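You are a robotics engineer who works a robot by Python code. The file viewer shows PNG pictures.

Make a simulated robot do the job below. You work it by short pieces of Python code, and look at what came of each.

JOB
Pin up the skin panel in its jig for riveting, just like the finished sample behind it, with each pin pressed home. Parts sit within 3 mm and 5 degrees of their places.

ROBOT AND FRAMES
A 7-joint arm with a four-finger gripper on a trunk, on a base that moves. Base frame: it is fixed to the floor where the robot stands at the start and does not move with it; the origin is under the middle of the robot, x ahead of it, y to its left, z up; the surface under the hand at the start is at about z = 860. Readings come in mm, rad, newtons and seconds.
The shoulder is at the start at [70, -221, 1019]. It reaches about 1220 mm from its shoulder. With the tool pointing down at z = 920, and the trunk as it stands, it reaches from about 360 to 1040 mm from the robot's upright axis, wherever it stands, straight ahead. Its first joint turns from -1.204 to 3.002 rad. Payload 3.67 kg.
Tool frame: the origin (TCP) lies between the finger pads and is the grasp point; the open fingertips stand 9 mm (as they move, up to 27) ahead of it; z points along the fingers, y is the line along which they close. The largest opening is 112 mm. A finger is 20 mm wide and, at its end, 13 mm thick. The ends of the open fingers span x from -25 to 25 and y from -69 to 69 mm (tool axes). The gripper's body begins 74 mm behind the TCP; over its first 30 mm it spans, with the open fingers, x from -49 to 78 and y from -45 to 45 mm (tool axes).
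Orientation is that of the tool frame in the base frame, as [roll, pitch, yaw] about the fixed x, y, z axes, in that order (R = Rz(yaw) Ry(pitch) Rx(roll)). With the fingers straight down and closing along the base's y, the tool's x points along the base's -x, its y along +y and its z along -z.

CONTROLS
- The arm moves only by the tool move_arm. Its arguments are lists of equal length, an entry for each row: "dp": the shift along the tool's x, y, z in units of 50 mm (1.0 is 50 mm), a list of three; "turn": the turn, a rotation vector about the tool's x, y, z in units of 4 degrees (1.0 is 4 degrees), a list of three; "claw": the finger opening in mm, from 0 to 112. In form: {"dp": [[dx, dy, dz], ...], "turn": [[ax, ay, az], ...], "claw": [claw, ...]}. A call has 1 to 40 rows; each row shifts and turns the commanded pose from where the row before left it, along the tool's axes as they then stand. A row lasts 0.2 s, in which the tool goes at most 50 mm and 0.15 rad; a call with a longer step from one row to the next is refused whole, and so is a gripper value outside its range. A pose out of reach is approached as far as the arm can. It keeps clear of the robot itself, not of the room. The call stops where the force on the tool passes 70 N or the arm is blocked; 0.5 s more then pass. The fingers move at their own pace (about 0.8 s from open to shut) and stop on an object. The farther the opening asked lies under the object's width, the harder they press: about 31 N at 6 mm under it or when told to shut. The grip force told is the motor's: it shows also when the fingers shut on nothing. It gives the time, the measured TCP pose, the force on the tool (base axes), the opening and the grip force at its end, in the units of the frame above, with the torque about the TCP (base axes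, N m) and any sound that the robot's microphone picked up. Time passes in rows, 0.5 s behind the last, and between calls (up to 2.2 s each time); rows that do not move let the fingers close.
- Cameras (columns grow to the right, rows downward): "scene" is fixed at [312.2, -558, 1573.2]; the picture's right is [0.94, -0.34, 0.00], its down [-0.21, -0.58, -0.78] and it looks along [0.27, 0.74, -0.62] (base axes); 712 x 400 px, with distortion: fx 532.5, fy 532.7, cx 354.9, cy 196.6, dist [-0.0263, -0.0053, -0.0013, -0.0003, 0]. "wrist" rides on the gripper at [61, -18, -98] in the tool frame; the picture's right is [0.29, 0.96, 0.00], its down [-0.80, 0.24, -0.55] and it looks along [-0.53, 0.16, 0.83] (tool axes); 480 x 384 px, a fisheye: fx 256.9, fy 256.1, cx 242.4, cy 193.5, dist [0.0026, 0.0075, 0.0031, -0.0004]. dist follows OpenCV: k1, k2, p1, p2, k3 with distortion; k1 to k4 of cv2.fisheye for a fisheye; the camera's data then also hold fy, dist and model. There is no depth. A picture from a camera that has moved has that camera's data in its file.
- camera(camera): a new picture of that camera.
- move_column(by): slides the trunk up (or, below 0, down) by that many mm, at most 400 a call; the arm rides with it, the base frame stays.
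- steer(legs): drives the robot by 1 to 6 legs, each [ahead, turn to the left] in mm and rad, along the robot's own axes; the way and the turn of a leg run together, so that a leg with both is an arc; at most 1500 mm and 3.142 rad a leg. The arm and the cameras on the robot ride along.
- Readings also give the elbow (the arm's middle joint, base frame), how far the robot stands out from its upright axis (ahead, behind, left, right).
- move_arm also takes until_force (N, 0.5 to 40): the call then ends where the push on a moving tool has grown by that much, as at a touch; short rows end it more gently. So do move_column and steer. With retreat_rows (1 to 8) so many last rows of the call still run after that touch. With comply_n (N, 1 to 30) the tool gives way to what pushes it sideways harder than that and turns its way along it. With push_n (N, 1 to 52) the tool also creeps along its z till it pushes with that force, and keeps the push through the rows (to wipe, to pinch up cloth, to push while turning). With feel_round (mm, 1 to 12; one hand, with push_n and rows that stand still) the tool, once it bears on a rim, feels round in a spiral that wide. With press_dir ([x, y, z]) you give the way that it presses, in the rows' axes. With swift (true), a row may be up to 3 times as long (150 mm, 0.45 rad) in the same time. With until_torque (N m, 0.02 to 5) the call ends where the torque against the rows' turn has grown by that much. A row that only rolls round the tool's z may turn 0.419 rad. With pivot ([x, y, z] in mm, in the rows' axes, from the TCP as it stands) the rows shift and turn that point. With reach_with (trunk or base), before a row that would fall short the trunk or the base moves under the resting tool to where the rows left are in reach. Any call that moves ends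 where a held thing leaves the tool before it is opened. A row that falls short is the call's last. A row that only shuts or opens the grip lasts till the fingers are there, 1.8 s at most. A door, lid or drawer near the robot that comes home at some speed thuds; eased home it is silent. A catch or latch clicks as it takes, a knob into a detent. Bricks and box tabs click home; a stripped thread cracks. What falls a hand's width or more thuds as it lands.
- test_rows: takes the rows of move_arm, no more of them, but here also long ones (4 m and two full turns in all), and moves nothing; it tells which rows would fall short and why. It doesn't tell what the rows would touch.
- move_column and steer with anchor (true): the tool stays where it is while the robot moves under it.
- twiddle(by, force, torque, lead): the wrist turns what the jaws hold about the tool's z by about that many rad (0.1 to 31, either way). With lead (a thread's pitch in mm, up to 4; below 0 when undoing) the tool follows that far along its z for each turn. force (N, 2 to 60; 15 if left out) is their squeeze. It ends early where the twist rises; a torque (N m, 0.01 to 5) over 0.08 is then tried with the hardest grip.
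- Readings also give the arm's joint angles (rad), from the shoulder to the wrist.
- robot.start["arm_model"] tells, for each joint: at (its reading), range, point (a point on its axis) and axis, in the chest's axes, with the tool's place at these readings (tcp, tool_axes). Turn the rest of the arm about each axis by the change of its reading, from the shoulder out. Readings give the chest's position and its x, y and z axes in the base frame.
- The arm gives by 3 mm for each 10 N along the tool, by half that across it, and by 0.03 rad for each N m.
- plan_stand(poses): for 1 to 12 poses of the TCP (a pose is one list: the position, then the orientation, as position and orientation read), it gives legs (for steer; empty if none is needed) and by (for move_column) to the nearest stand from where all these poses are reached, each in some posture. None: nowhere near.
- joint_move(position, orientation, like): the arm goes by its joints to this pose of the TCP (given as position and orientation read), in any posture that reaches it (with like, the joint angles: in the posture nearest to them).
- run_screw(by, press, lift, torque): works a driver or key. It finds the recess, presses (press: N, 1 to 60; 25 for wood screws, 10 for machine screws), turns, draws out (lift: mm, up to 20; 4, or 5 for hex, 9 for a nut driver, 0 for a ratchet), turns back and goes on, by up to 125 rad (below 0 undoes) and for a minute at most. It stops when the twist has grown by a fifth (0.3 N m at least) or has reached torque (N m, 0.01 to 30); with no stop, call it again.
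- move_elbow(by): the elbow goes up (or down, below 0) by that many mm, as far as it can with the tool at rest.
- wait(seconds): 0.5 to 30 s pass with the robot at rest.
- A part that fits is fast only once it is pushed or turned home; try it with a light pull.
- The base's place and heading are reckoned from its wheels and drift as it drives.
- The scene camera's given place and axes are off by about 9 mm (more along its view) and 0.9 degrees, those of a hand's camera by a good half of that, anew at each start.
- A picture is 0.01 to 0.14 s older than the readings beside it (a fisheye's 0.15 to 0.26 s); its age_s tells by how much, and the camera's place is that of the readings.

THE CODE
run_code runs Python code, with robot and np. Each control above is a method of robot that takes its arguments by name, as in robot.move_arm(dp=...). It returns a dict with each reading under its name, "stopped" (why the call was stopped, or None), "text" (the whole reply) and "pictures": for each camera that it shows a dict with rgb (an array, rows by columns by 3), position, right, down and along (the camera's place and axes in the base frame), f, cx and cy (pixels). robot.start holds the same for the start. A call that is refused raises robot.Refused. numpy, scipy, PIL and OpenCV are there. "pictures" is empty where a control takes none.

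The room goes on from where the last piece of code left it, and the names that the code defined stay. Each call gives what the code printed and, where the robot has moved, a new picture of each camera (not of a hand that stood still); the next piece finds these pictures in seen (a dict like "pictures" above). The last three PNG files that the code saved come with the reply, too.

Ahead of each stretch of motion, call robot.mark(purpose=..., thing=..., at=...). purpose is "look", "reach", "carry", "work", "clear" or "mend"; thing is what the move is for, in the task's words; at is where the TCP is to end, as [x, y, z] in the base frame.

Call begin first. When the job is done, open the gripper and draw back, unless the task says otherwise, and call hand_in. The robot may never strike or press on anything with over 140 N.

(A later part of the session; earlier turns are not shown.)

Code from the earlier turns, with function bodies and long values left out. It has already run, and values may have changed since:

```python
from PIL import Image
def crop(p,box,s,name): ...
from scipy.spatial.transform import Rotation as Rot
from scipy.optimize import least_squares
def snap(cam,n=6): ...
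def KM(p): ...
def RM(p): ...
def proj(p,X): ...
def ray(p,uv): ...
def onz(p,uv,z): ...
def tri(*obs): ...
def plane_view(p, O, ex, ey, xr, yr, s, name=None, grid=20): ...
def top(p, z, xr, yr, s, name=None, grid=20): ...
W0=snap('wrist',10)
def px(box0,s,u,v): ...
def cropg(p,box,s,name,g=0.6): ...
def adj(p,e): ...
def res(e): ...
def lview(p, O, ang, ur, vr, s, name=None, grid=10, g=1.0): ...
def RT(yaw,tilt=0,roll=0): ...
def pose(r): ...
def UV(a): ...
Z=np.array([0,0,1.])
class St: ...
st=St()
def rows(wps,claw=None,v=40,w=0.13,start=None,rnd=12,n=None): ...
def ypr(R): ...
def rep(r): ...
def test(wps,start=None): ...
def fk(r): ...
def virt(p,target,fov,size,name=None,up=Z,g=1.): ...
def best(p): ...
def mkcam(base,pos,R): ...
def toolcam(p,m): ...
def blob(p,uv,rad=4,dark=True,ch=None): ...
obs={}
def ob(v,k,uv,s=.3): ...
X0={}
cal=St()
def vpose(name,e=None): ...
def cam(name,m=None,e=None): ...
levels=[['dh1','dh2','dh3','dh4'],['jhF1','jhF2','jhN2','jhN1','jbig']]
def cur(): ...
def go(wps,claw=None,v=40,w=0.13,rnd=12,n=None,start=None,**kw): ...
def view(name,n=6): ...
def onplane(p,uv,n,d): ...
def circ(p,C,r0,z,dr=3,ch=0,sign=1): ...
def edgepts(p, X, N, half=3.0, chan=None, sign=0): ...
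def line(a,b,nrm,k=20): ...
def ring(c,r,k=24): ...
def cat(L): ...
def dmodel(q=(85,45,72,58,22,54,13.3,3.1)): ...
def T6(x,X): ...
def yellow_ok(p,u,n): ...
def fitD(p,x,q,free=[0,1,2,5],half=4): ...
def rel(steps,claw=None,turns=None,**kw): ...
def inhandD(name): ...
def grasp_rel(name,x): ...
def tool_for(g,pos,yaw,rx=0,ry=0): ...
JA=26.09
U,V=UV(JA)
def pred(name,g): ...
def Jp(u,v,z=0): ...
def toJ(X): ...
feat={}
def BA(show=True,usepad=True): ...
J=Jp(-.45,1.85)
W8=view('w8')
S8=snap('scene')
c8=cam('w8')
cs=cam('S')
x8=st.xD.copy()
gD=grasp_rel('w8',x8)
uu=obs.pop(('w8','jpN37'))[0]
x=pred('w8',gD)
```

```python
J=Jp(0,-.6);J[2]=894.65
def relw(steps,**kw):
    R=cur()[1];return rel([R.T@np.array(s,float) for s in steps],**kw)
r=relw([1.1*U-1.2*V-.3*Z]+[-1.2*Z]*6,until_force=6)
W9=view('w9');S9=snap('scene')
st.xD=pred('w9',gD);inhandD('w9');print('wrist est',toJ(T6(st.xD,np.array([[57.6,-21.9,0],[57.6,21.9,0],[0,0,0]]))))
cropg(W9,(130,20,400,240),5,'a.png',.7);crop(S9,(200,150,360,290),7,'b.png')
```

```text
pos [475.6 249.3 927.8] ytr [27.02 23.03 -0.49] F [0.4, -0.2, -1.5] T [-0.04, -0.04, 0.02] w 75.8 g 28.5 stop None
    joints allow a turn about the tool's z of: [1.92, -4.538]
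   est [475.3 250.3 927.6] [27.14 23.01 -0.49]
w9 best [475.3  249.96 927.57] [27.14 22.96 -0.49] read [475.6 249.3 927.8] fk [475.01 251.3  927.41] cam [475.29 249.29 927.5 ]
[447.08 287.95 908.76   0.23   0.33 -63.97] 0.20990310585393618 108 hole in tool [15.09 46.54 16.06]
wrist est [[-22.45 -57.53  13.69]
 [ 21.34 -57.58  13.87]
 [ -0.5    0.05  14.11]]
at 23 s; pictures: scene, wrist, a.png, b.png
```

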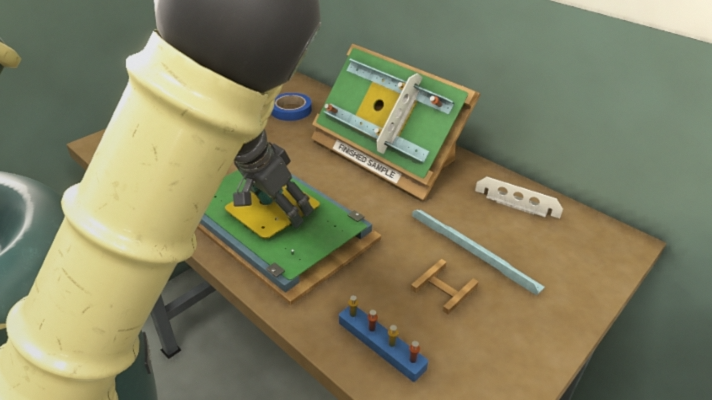

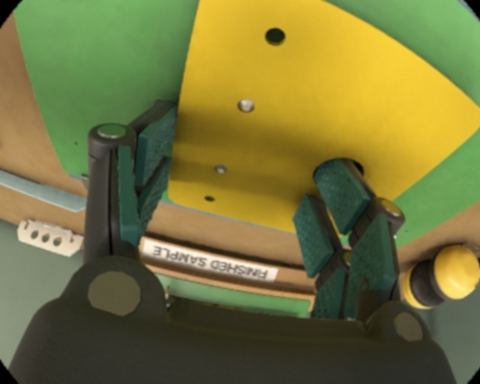

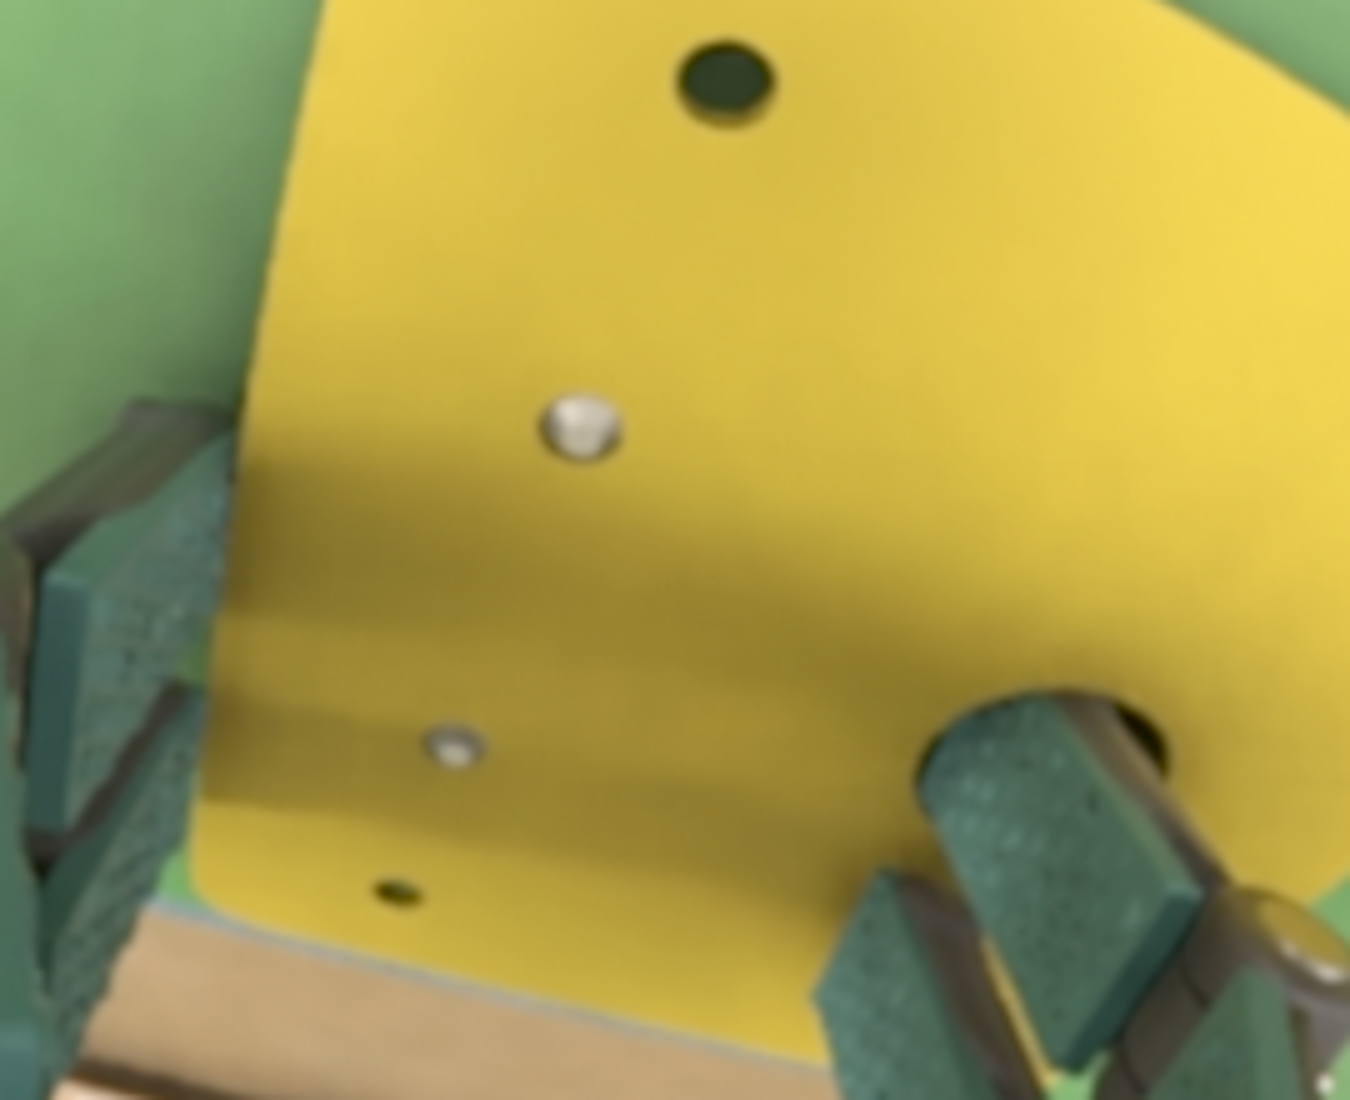

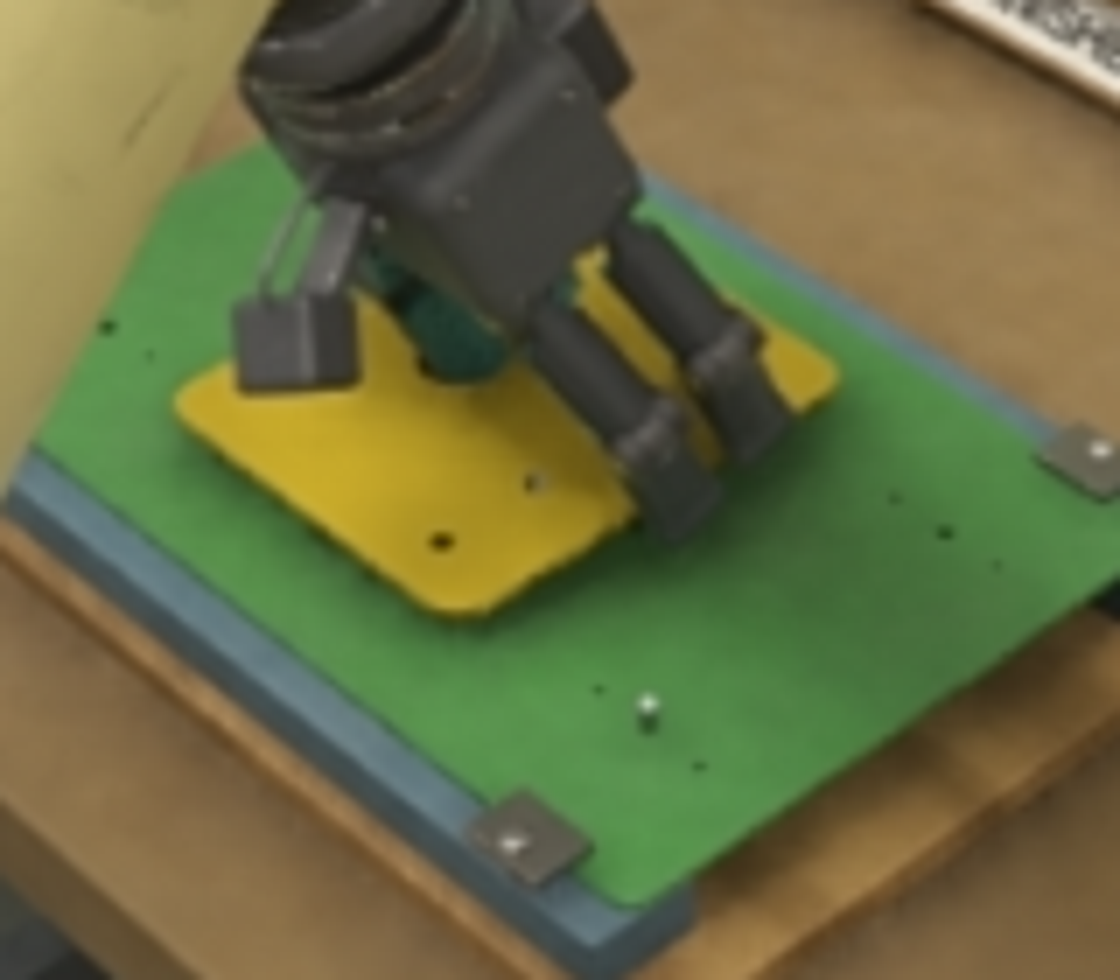

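```python
r=relw([-0.9*Z]*4,until_force=3)
robot.mark(purpose='clear',thing='yellow doubler plate',at=(st.cmd[0]-30*st.cmd[1][:,2]).tolist())
r=rel([[0,0,0]]*2,claw=80)
W10=view('w10');S10=snap('scene')
st.xD=np.r_[J+3*Z,0,0,JA-90];inhandD('w10');print('wrist est',toJ(T6(st.xD,np.array([[57.6,-21.9,0],[57.6,21.9,0],[0,0,0]]))))
cropg(W10,(130,10,400,230),5,'a.png',.7);crop(S10,(200,150,360,290),7,'b.png')
```

```text
pos [475.8 250.5 925.9] ytr [27.02 23.03 -0.49] F [-0.4, -0.2, -1.9] T [-0.04, -0.07, 0.01] w 75.8 g 29.1 stop stopped in row 4: the force on the tool changed by as much as was asked; the commanded pose now lies on the row's line, as far along as the tool got
    joints allow a turn about the tool's z of: [1.92, -4.538]
    stopped in row 4: the force on the tool changed by as much as was asked; the commanded pose now lies on the row's line, as far along as the tool got
   est [475.68 250.87 925.98] [27.12 23.01 -0.48]
pos [475.7 250.7 925.6] ytr [27.02 23.03 -0.61] F [0.8, 0.4, -1.2] T [0.02, -0.01, -0.04] w 79.4 g 0.1 stop None
    mean force: [-0.12, -0.2, -0.47]
    joints allow a turn about the tool's z of: [1.92, -4.538]
   est [475.93 250.69 925.62] [27.08 23.01 -0.57]
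w10 best [476.2  250.23 926.11] [27.08 22.99 -0.55] read [475.7 250.7 925.6] fk [476.16 250.68 925.65] cam [476.74 249.31 927.07]
[448.97 288.18 897.76   0.22   0.33 -64.68] 0.17220816106745251 119 hole in tool [18.08 45.94 25.19]
wrist est [[-21.37 -57.88   2.7 ]
 [ 22.43 -58.46   2.86]
 [  1.3   -0.58   3.11]]
at 25 s; pictures: scene, wrist, a.png, b.png
```

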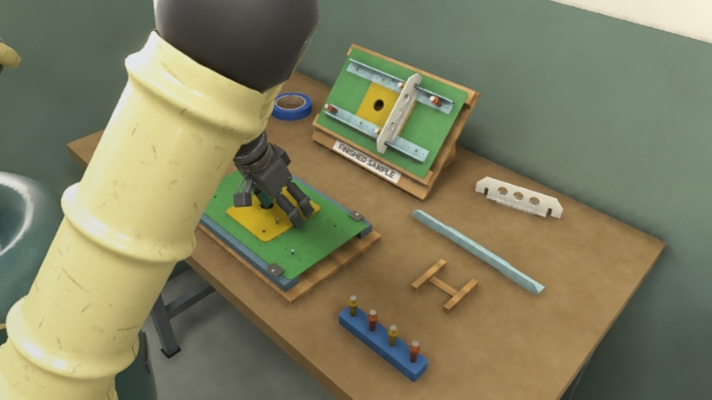

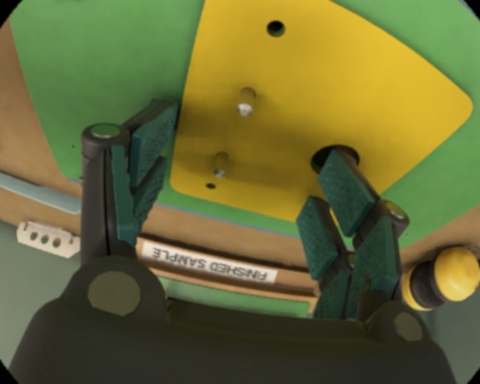

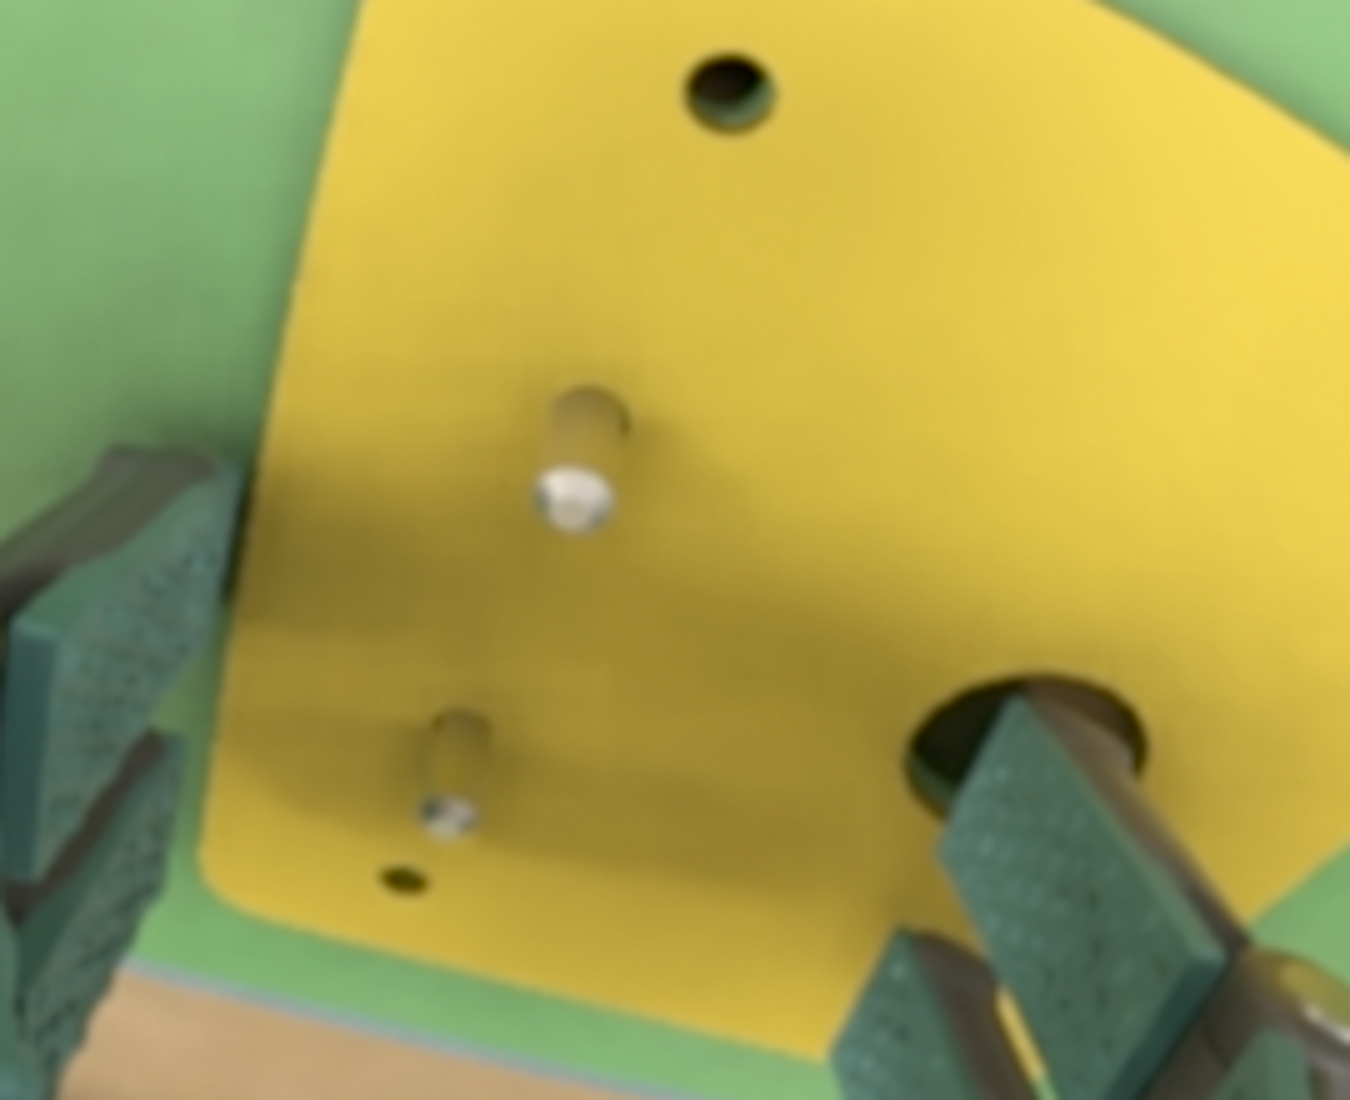

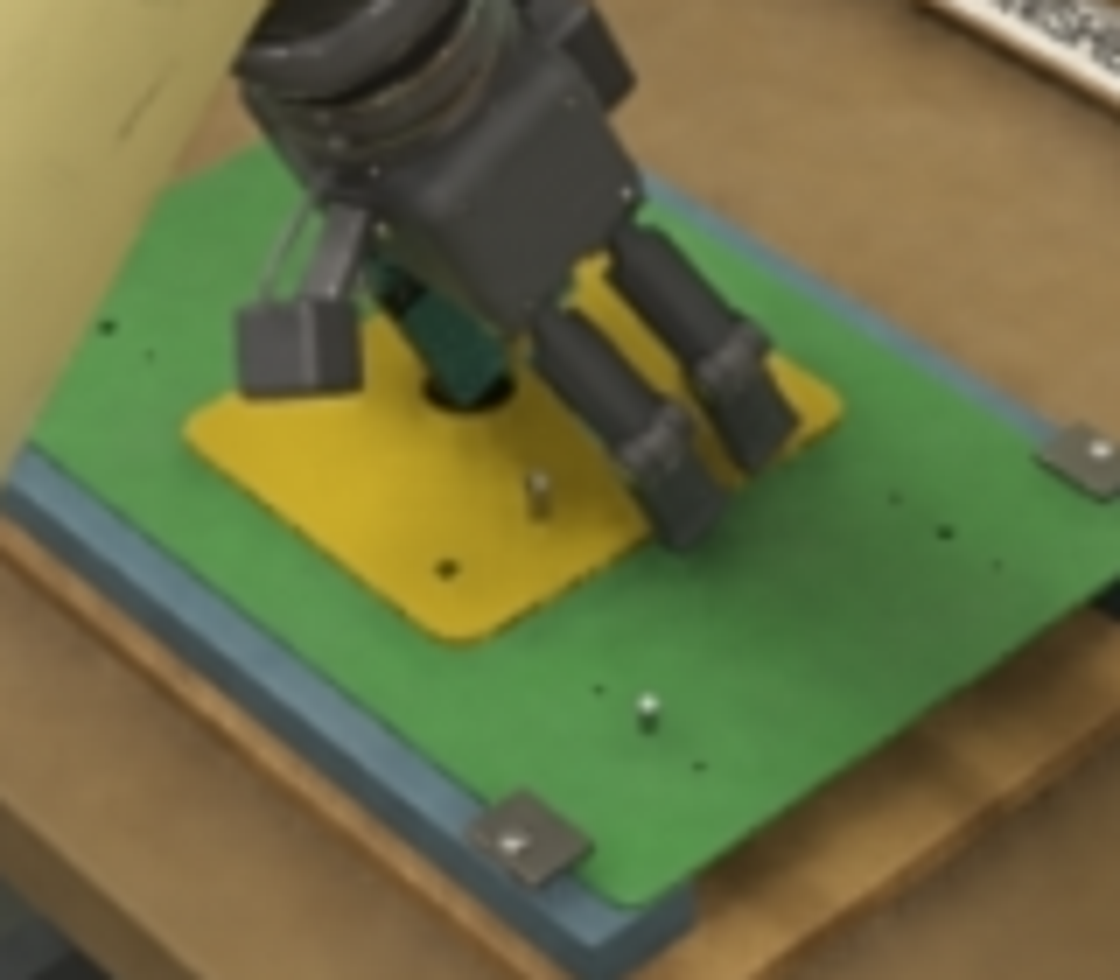

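```python
for k,a,b,c in[('sA1',(975,872),None,None),('sA2',(740,895),(633,389),None),('sA3',(525,914),(516,277),(379,152)),('sA4',(310,932),None,None)]:
    o=[(cam('w0'),blob(W0,px((100,0),5,*a),2.5))]
    if b:o.append((cam('w1'),px((0,0),3,*b)))
    if c:o.append((cam('w2'),px((0,0),3,*c)))
    print(k,onz(o[0][0],o[0][1],865), tri(*o) if len(o)>1 else '')
A1=onz(cam('w0'),blob(W0,px((100,0),5,975,872),2.5),863);A4=onz(cam('w0'),blob(W0,px((100,0),5,310,932),2.5),863)
cA=(A1+A4)/2;aA=np.degrees(np.arctan2(*(A1-A4)[[1,0]]))-90;print(cA,aA,np.linalg.norm(A1-A4))
def sc(p): q=cam('S');q['rgb']=p['rgb'];return q
Image.fromarray(np.vstack([lview(p,cA*[1,1,0]+865*Z,aA,(-30,30),(-155,155),4.5,grid=20) for p in(cam('w0'),cam('w1'),cam('w2'),sc(S10))])).save('a.png')
Image.fromarray(np.hstack([virt(p,A4+(A4-A1)/12+5*Z,(70,70),450) for p in(cam('w0'),cam('w1'),sc(S10))])).save('b.png')
```

```text
sA1 [756.18 180.53 865.  ] 
sA2 [788.49 105.7  865.  ] (array([788.99, 105.74, 865.49]), [array([-0.1,  0.4]), array([ 0.4, -0.3])])
sA3 [818.35  35.7  865.  ] (array([817.55,  35.61, 866.17]), [array([-0., -0.]), array([ 0.2, -0.3]), array([-0.7,  0.3])])
sA4 [849.35 -39.24 865.  ] 
[803.97  70.85 863.  ] 22.974234356065466 239.9572071252821
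at 25 s; pictures: a.png, b.png
```

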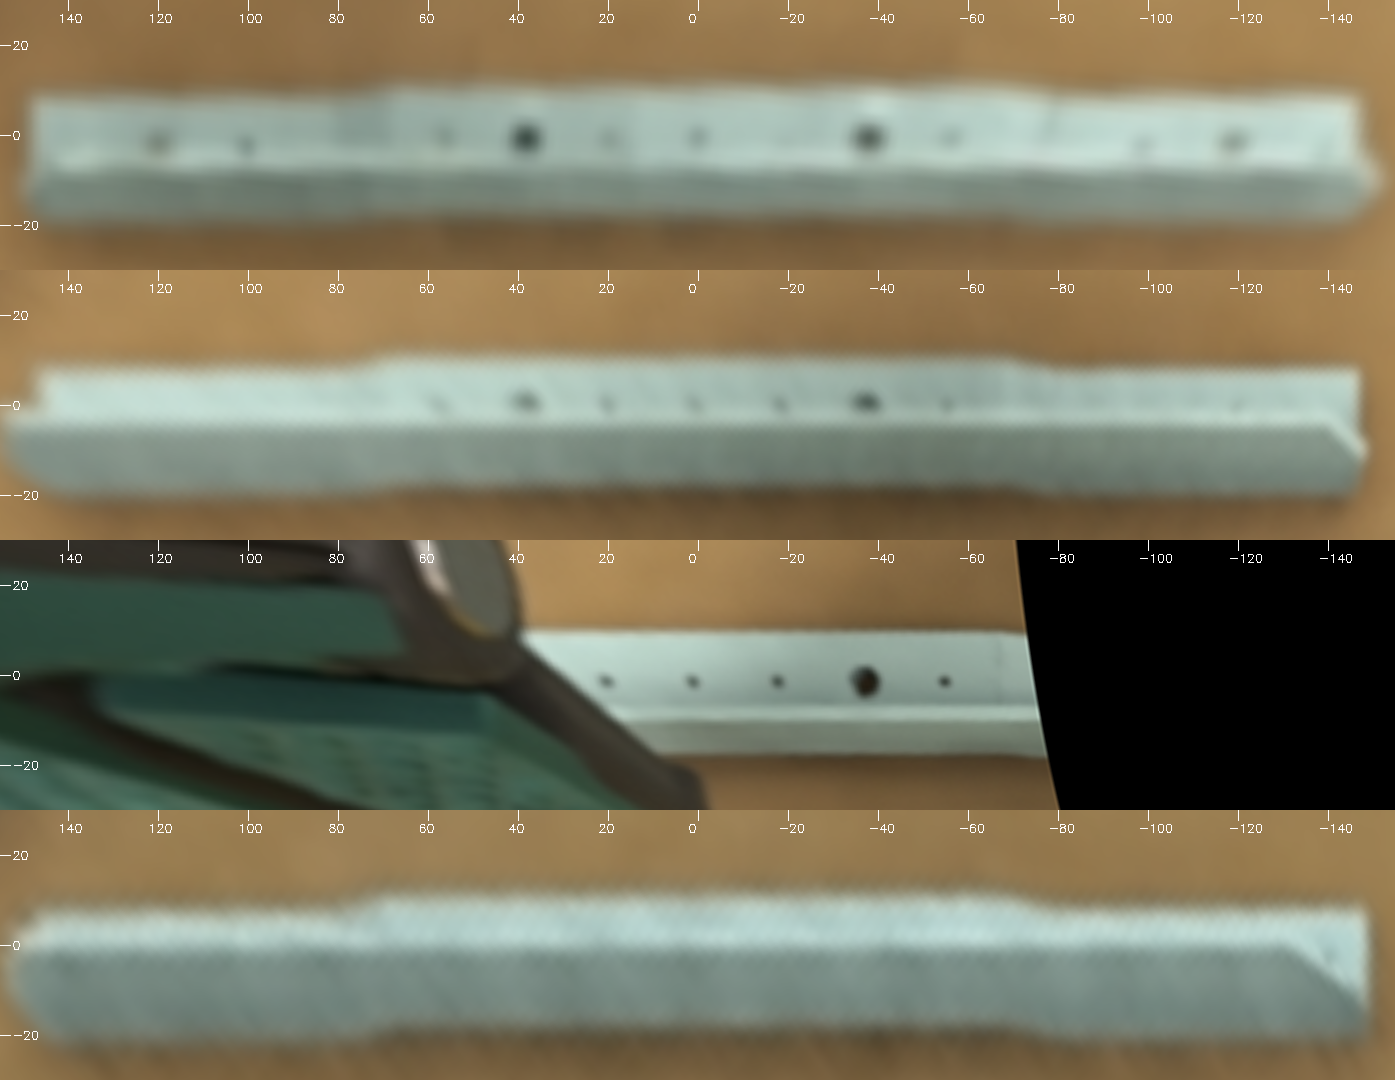

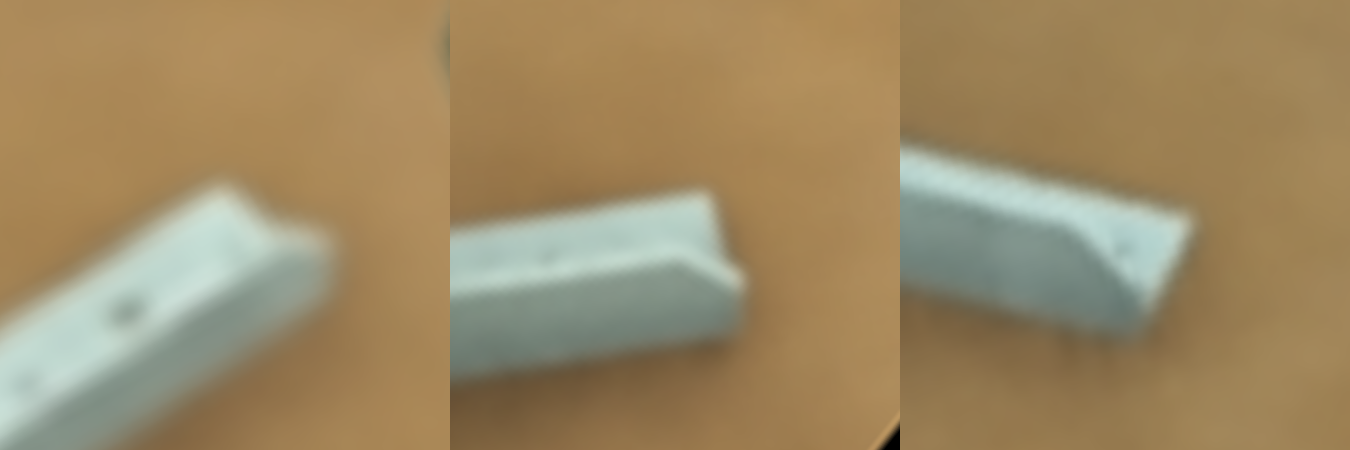

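```python
def go(wps,claw=None,v=40,w=0.13,rnd=12,n=None,start=None,delay=0,**kw):
    a=rows(wps,claw,v,w,start=start or st.cmd,rnd=rnd,n=n)
    for i in range(min(delay,len(a['claw'])-1)): a['claw'][i]=st.claw
    N=len(a['dp'])
    for i in range(0,N,40):
        r=robot.move_arm(**{k:b[i:i+40] for k,b in a.items()},**kw)
        if r['stopped']: break
    st.r=r; st.claw=a['claw'][-1]; rep(r)
    c=cur(); print('   rows',N,'est',c[0],ypr(c[1]),'minus aim',c[0]-wps[-1][0],np.degrees(Rot.from_matrix(c[1]@wps[-1][1].T).as_rotvec()),'elbow',r['elbow'],'q',r['joint angles'])
    st.cmd=(np.array(wps[-1][0],float),wps[-1][1]) if (r['stopped'] is None and not ('push_n' in kw or 'comply_n' in kw)) else c
    return r
UA,VA=UV(aA); OA=cA*[1,1,0]-1.3*UA+.4*VA
GA=OA-15*UA-62*VA+894*Z; RA=RT(aA+90)
t,R=st.cmd
OB=np.array([368,862,0]);UB,VB=UV(29.2)
test([(t+40*Z,R),(GA+45*Z,RA),(GA,RA),(Jp(-69,-82,80),RT(116.1)),(Jp(-69,-82,34),RT(116.1)),(OB-62*UB+1000*Z,RT(209)),(OB-62*UB+894*Z,RT(209)),(OB-62*UB+1000*Z,RT(209)),(Jp(69,42,100),RT(296.1)),(Jp(69,42,34),RT(296.1))])
robot.mark(purpose='reach',thing='front stringer',at=GA.tolist())
r=go([(t-35*R[:,2],R),(t+np.array([30,-15,50]),RT(36,20)),(GA+45*Z,RA)],claw=20,delay=4)
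W11=view('w11');S11=snap('scene');crop(W11,(0,0,480,384),3,'a.png')
```

```text
would fall short: row 6, 7, 8, 9, 10 (row 6: the arm would meet the robot's body; short by 385.0 mm and 0.942 rad; another posture of the arm reaches the last pose; with reach_with the robot looks for a place from which the rows are in reach)
pos [814.6   7.4 940.5] ytr [112.79   0.11   0.03] F [0.4, -0.4, 0.2] T [0.02, -0.01, 0.01] w 20.0 g 0.1 stop None
    joints allow a turn about the tool's z of: [4.712, -2.094]
   rows 15 est [814.27   7.33 940.55] [112.84   0.12   0.06] minus aim [ 1.27 -0.45  1.55] [ 0.13 -0.01 -0.14] elbow [524.0, -373.6, 1219.4] q [2.018, 0.363, 1.185, 1.471, -1.129, -1.412, -0.979]
w11 best [814.56   7.19 940.77] [112.84   0.11   0.08] read [814.6   7.4 940.5] fk [813.95   7.26 940.6 ] cam [815.12   6.91 941.19]
at 28 s; pictures: scene, wrist, a.png
```

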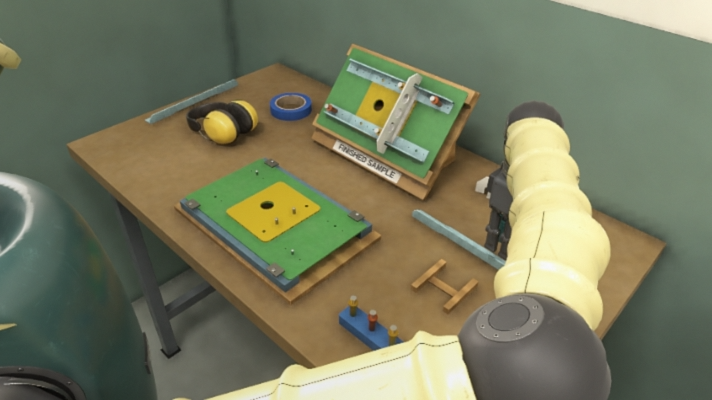

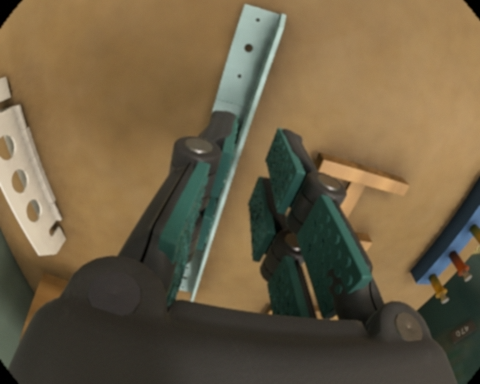

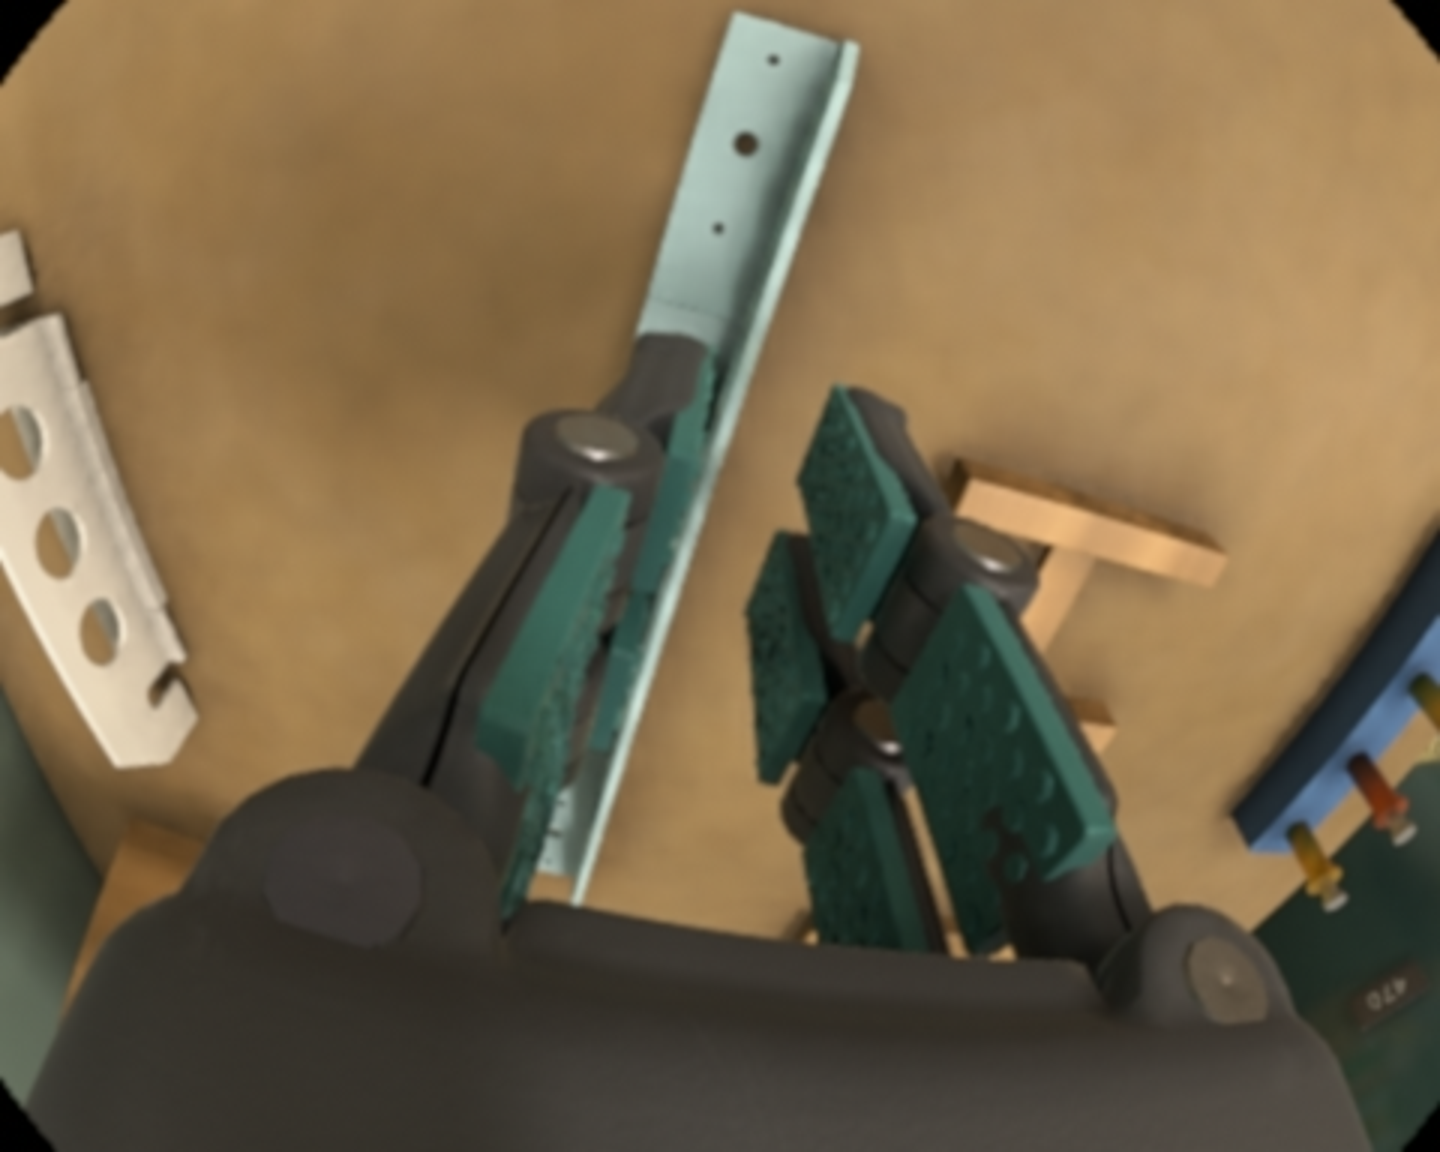

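```python
b4=blob(W11,px((0,0),3,746,144),6);ob('w11','sA4',b4,.15);ob('w0','sA4',blob(W0,px((100,0),5,310,932),2.5),.3)
ob('w11','pin1',px((0,0),3,1335,905),.6);ob('w11','pin2',px((0,0),3,1404,836),.6)
ob('w11','ribh1',px((0,0),3,100,632),.7);ob('w11','ribh3',px((0,0),3,18,442),.7);ob('w11','ribcL',px((0,0),3,197,718),.6)
BA(('sA','pin','rib','jh'))
c=cam('w11')
def toA(X): d=np.asarray(X)-OA;return np.stack([d@UA,d@VA,d@Z],-1)
z0=X0['sA4'][2]
print(toA(onz(c,[b4,blob(W11,px((0,0),3,773,60),4),blob(W11,px((0,0),3,718,228),4)],z0)))
print('web',toA(onz(c,[px((0,0),3,*a) for a in[(845,85),(790,245),(735,400),(680,568),(620,750),(580,895)]],879.5)))
lview(c,OA+z0*Z,aA,(-30,30),(-155,-60),10,'a.png',5);
```

```text
cost 31.446365938553967 153 scene [5.67 9.56 0.94] [-0.07 -0.78 -0.32] mount [-0.5  -1.01  0.29] [ 0.02 -0.44 -0.27] sd [0.55 0.32 1.14] [0.07 0.08 0.09] pad [-0.34  0.21  0.65 -0.69]
w0 [0.3  0.75 0.83] [0.   0.   0.04]
w1 [-0.46 -1.33 -0.05] [-0.   -0.02 -0.03]
w2 [ 0.17 -0.05 -0.76] [-0.    0.01 -0.  ]
w3 [-0.26  0.03  0.1 ] [0.   0.   0.01]
w7 [ 0.66 -0.06  0.26] [ 0.02  0.   -0.02]
w8 [ 0.03  0.31 -0.43] [0.01 0.01 0.  ]
w11 [-0.52 -0.02  0.05] [ 0.   -0.01  0.03]
pin4 [ 575.62 -130.91  922.27] [0.68 0.92 1.25] J [ -69.26 -432.66   27.62] {'S': 0.1, 'w0': 0.1}
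pin3 [557.3  -93.31 922.62] [0.67 0.83 1.11] J [ -69.18 -390.84   27.97] {'S': 0.2, 'w0': 0.4, 'w2': 0.3}
ribh1 [932.65 181.41 888.82] [1.26 1.34 1.59] J [ 388.74 -309.18   -5.83] {'S': 0.4, 'w0': 0.4, 'w1': 0.2, 'w11': 0.3}
ribh3 [975.11 128.07 890.08] [1.52 1.31 1.72] J [ 403.42 -375.76   -4.57] {'S': 0.3, 'w0': 0.1, 'w11': 0.3}
jhF1 [557.65 186.71 894.59] [0.54 0.63 1.06] J [  54.28 -139.5    -0.06] {'S': 0.1, 'w0': 0.1, 'w2': 0.3}
jhF2 [521.61 260.37 894.59] [0.65 0.75 1.06] J [ 54.31 -57.5   -0.06] {'S': 0.1, 'w0': 0.1, 'w2': 0.1}
ribcR [1012.58   83.77  866.69] [2.07 1.29 2.09] J [ 417.59 -432.03  -27.96] {'S': 0.1, 'w0': 0.1}
ribcL [895.75 227.17 865.72] [1.07 1.37 1.58] J [ 375.73 -251.86  -28.93] {'S': 0.1, 'w0': 0.1, 'w1': 0.1, 'w11': 0.1}
pin1 [519.97 -17.95 922.84] [0.68 0.77 1.11] J [ -69.57 -306.74   28.19] {'S': 0.1, 'w1': 0.5, 'w2': 0.2, 'w11': 0.5}
pin2 [538.5  -55.24 922.69] [0.67 0.81 1.11] J [ -69.31 -348.37   28.04] {'S': 0.2, 'w1': 1.0, 'w2': 0.6, 'w11': 0.1}
jhN2 [424.25 212.77 894.66] [0.8  0.88 1.06] J [-54.06 -57.43   0.01] {'S': 0.0, 'w1': 0.1}
sA4 [850.07 -39.44 864.28] [0.75 0.69 1.61] J [ 217.45 -471.21  -30.37] {'w0': 0.0, 'w11': 0.0}
[[   0.7  -119.94  864.28]
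 [   0.68 -139.62  864.28]
 [   0.71 -100.02  864.28]]
web [[ -13.53 -137.86  879.5 ]
 [ -13.73 -103.05  879.5 ]
 [ -13.25  -67.09  879.5 ]
 [ -13.28  -21.45  879.5 ]
 [ -12.6    46.78  879.5 ]
 [ -14.02  132.85  879.5 ]]
at 28 s; pictures: a.png
```

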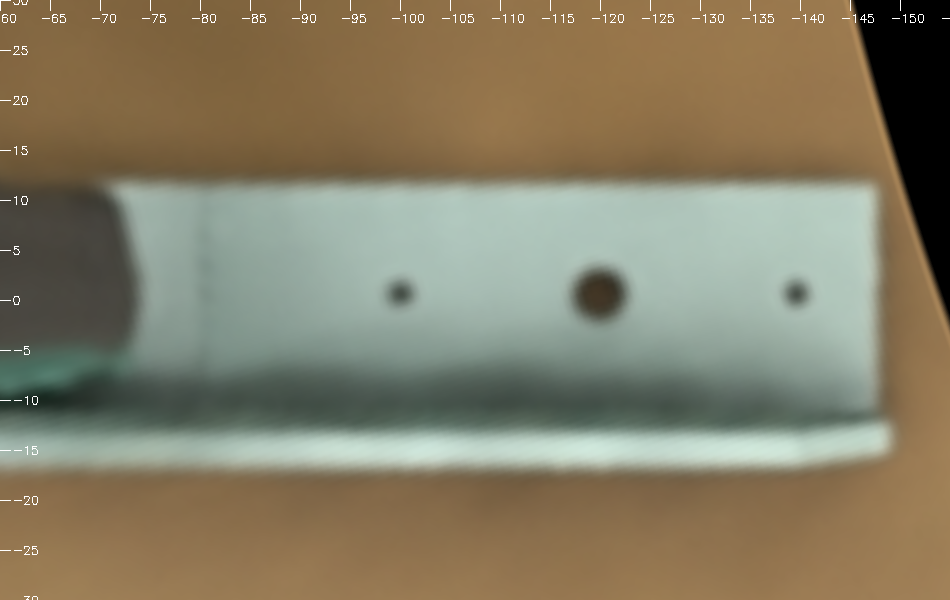

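```python
GA=OA-13.4*UA-62*VA+895.3*Z
st.cmd=(st.cmd[0]*.5+.5*vpose('w11')[0],st.cmd[1])
r=go([(GA,RA)],v=20)
r=rel([[0,0,0]],claw=0)
W12=view('w12');crop(W12,(0,0,480,384),3,'a.png')
```

```text
pos [813.9   8.1 895.6] ytr [112.85   0.     0.02] F [-0.2, 0.7, 0.0] T [0.0, -0.02, 0.02] w 20.0 g 0.0 stop None
    joints allow a turn about the tool's z of: [4.712, -2.094]
   rows 5 est [814.14   7.82 895.35] [112.78   0.04   0.04] minus aim [-0.33 -0.58  0.05] [ 0.06 -0.02 -0.2 ] elbow [531.0, -374.4, 1200.8] q [1.977, 0.363, 1.161, 1.492, -1.164, -1.36, -0.96]
pos [812.9   7.7 896.3] ytr [112.85   0.     0.02] F [-0.4, 1.2, 0.1] T [-0.12, -0.01, 0.03] w 3.2 g 28.2 stop None
    mean force: [0.09, -0.05, 0.54]
    joints allow a turn about the tool's z of: [4.712, -2.094]
   est [813.14   8.61 895.92] [112.83   0.08   0.03]
w12 best [813.43   8.53 896.4 ] [112.79   0.08   0.04] read [812.9   7.7 896.3] fk [813.38   9.52 895.54] cam [814.01   8.36 897.38]
at 30 s; pictures: scene, wrist, a.png
```

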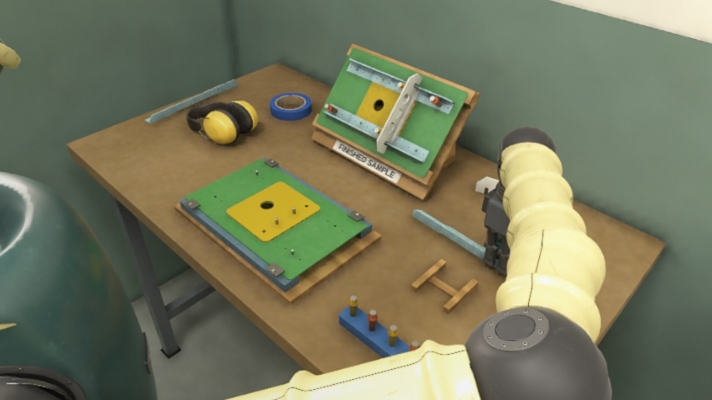

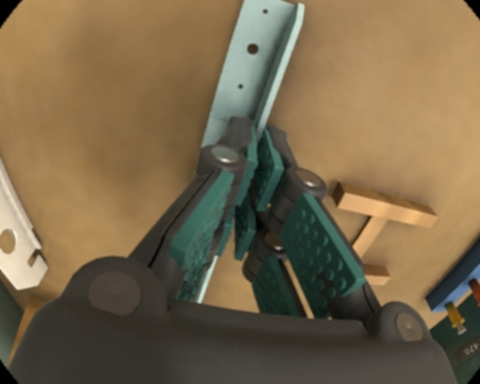

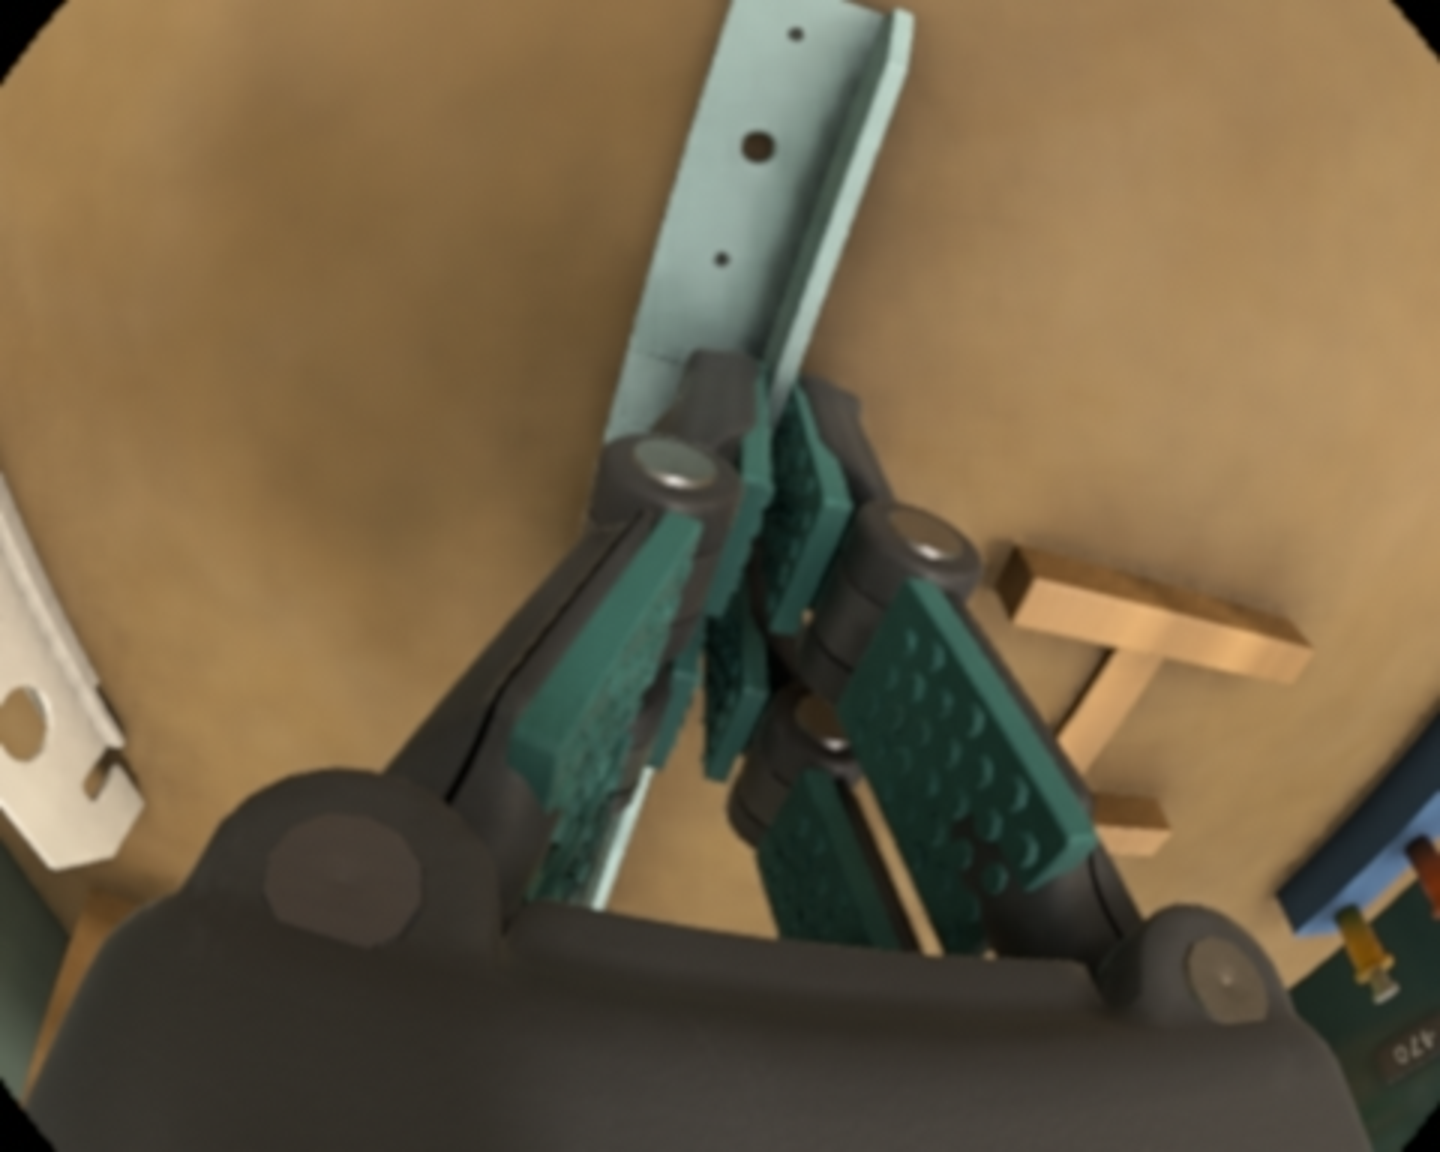

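```python
def ringfit(p,C,r,half=2.5,chan=None,sign=-1,k=32):
    C=np.array(C,float)
    for it in range(3):
        X,N=ring(C,r,k);u,n,m=edgepts(p,X,N,half,chan,sign)
        s=least_squares(lambda y:np.sum((proj(p,ring([y[0],y[1],C[2]],y[2],k)[0])-u)*n,1),[C[0],C[1],r],loss='soft_l1',f_scale=.15);C[:2]=s.x[:2];r=s.x[2]
    return C,r,np.median(abs(s.fun))
def strhand(W,guess):
    tc=toolcam(W,cal.m);b=[blob(W,g,rad) for g,rad in zip(guess,(5,8,5))]
    P=onz(tc,b,30);d=np.linalg.norm(P[0]-P[2]);z=tc['position'][2]+(30-tc['position'][2])*39.7/d
    return b,onz(tc,b,z)
bA,P=strhand(W12,[px((0,0),3,*a) for a in[(796,34),(758,146),(722,260)]]);print(P)
t,R=vpose('w12');print('hole if at table height',R.T@(onz(cam('w12'),bA[1],864)-t),toA(onz(cam('w12'),bA[1],864)))
hA=R.T@(onz(cam('w12'),bA[1],864)-t)
RN=RT(JA+90);DN=Jp(-53.9,-139.5)
PN=DN+(3+14)*Z-RN@hA
robot.mark(purpose='carry',thing='front stringer',at=(PN-14*Z).tolist())
st.cmd=(GA,RA)
r=go([(GA+75*Z,RA),(PN+28*Z,RN),(PN,RN)],v=35,rnd=14)
W13=view('w13');S13=snap('scene');crop(W13,(170,0,340,140),7,'a.png');crop(S13,(160,140,400,310),5,'b.png')
```

```text
[[ 77.88 -14.12  32.7 ]
 [ 58.12 -14.05  32.7 ]
 [ 38.18 -14.02  32.7 ]]
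hole if at table height [ 58.12 -14.07  32.33] [  -0.42 -119.6   864.  ]
pos [422.3 186.8 944.4] ytr [116.06  -0.46  -0.21] F [-0.3, -0.7, -2.3] T [-0.07, -0.02, 0.03] w 3.2 g 28.2 stop None
    joints allow a turn about the tool's z of: [3.665, -2.967]
   rows 18 est [421.96 187.28 944.13] [116.07  -0.41  -0.25] minus aim [-0.34  2.13  0.16] [-0.48  0.04 -0.02] elbow [483.6, -257.8, 1336.0] q [2.239, 0.138, 1.349, 2.105, -1.016, -1.178, -0.251]
w13 best [421.99 187.34 944.6 ] [116.07  -0.4   -0.2 ] read [422.3 186.8 944.4] fk [421.61 187.76 943.87] cam [422.05 187.45 945.54]
at 34 s; pictures: scene, wrist, a.png, b.png
```

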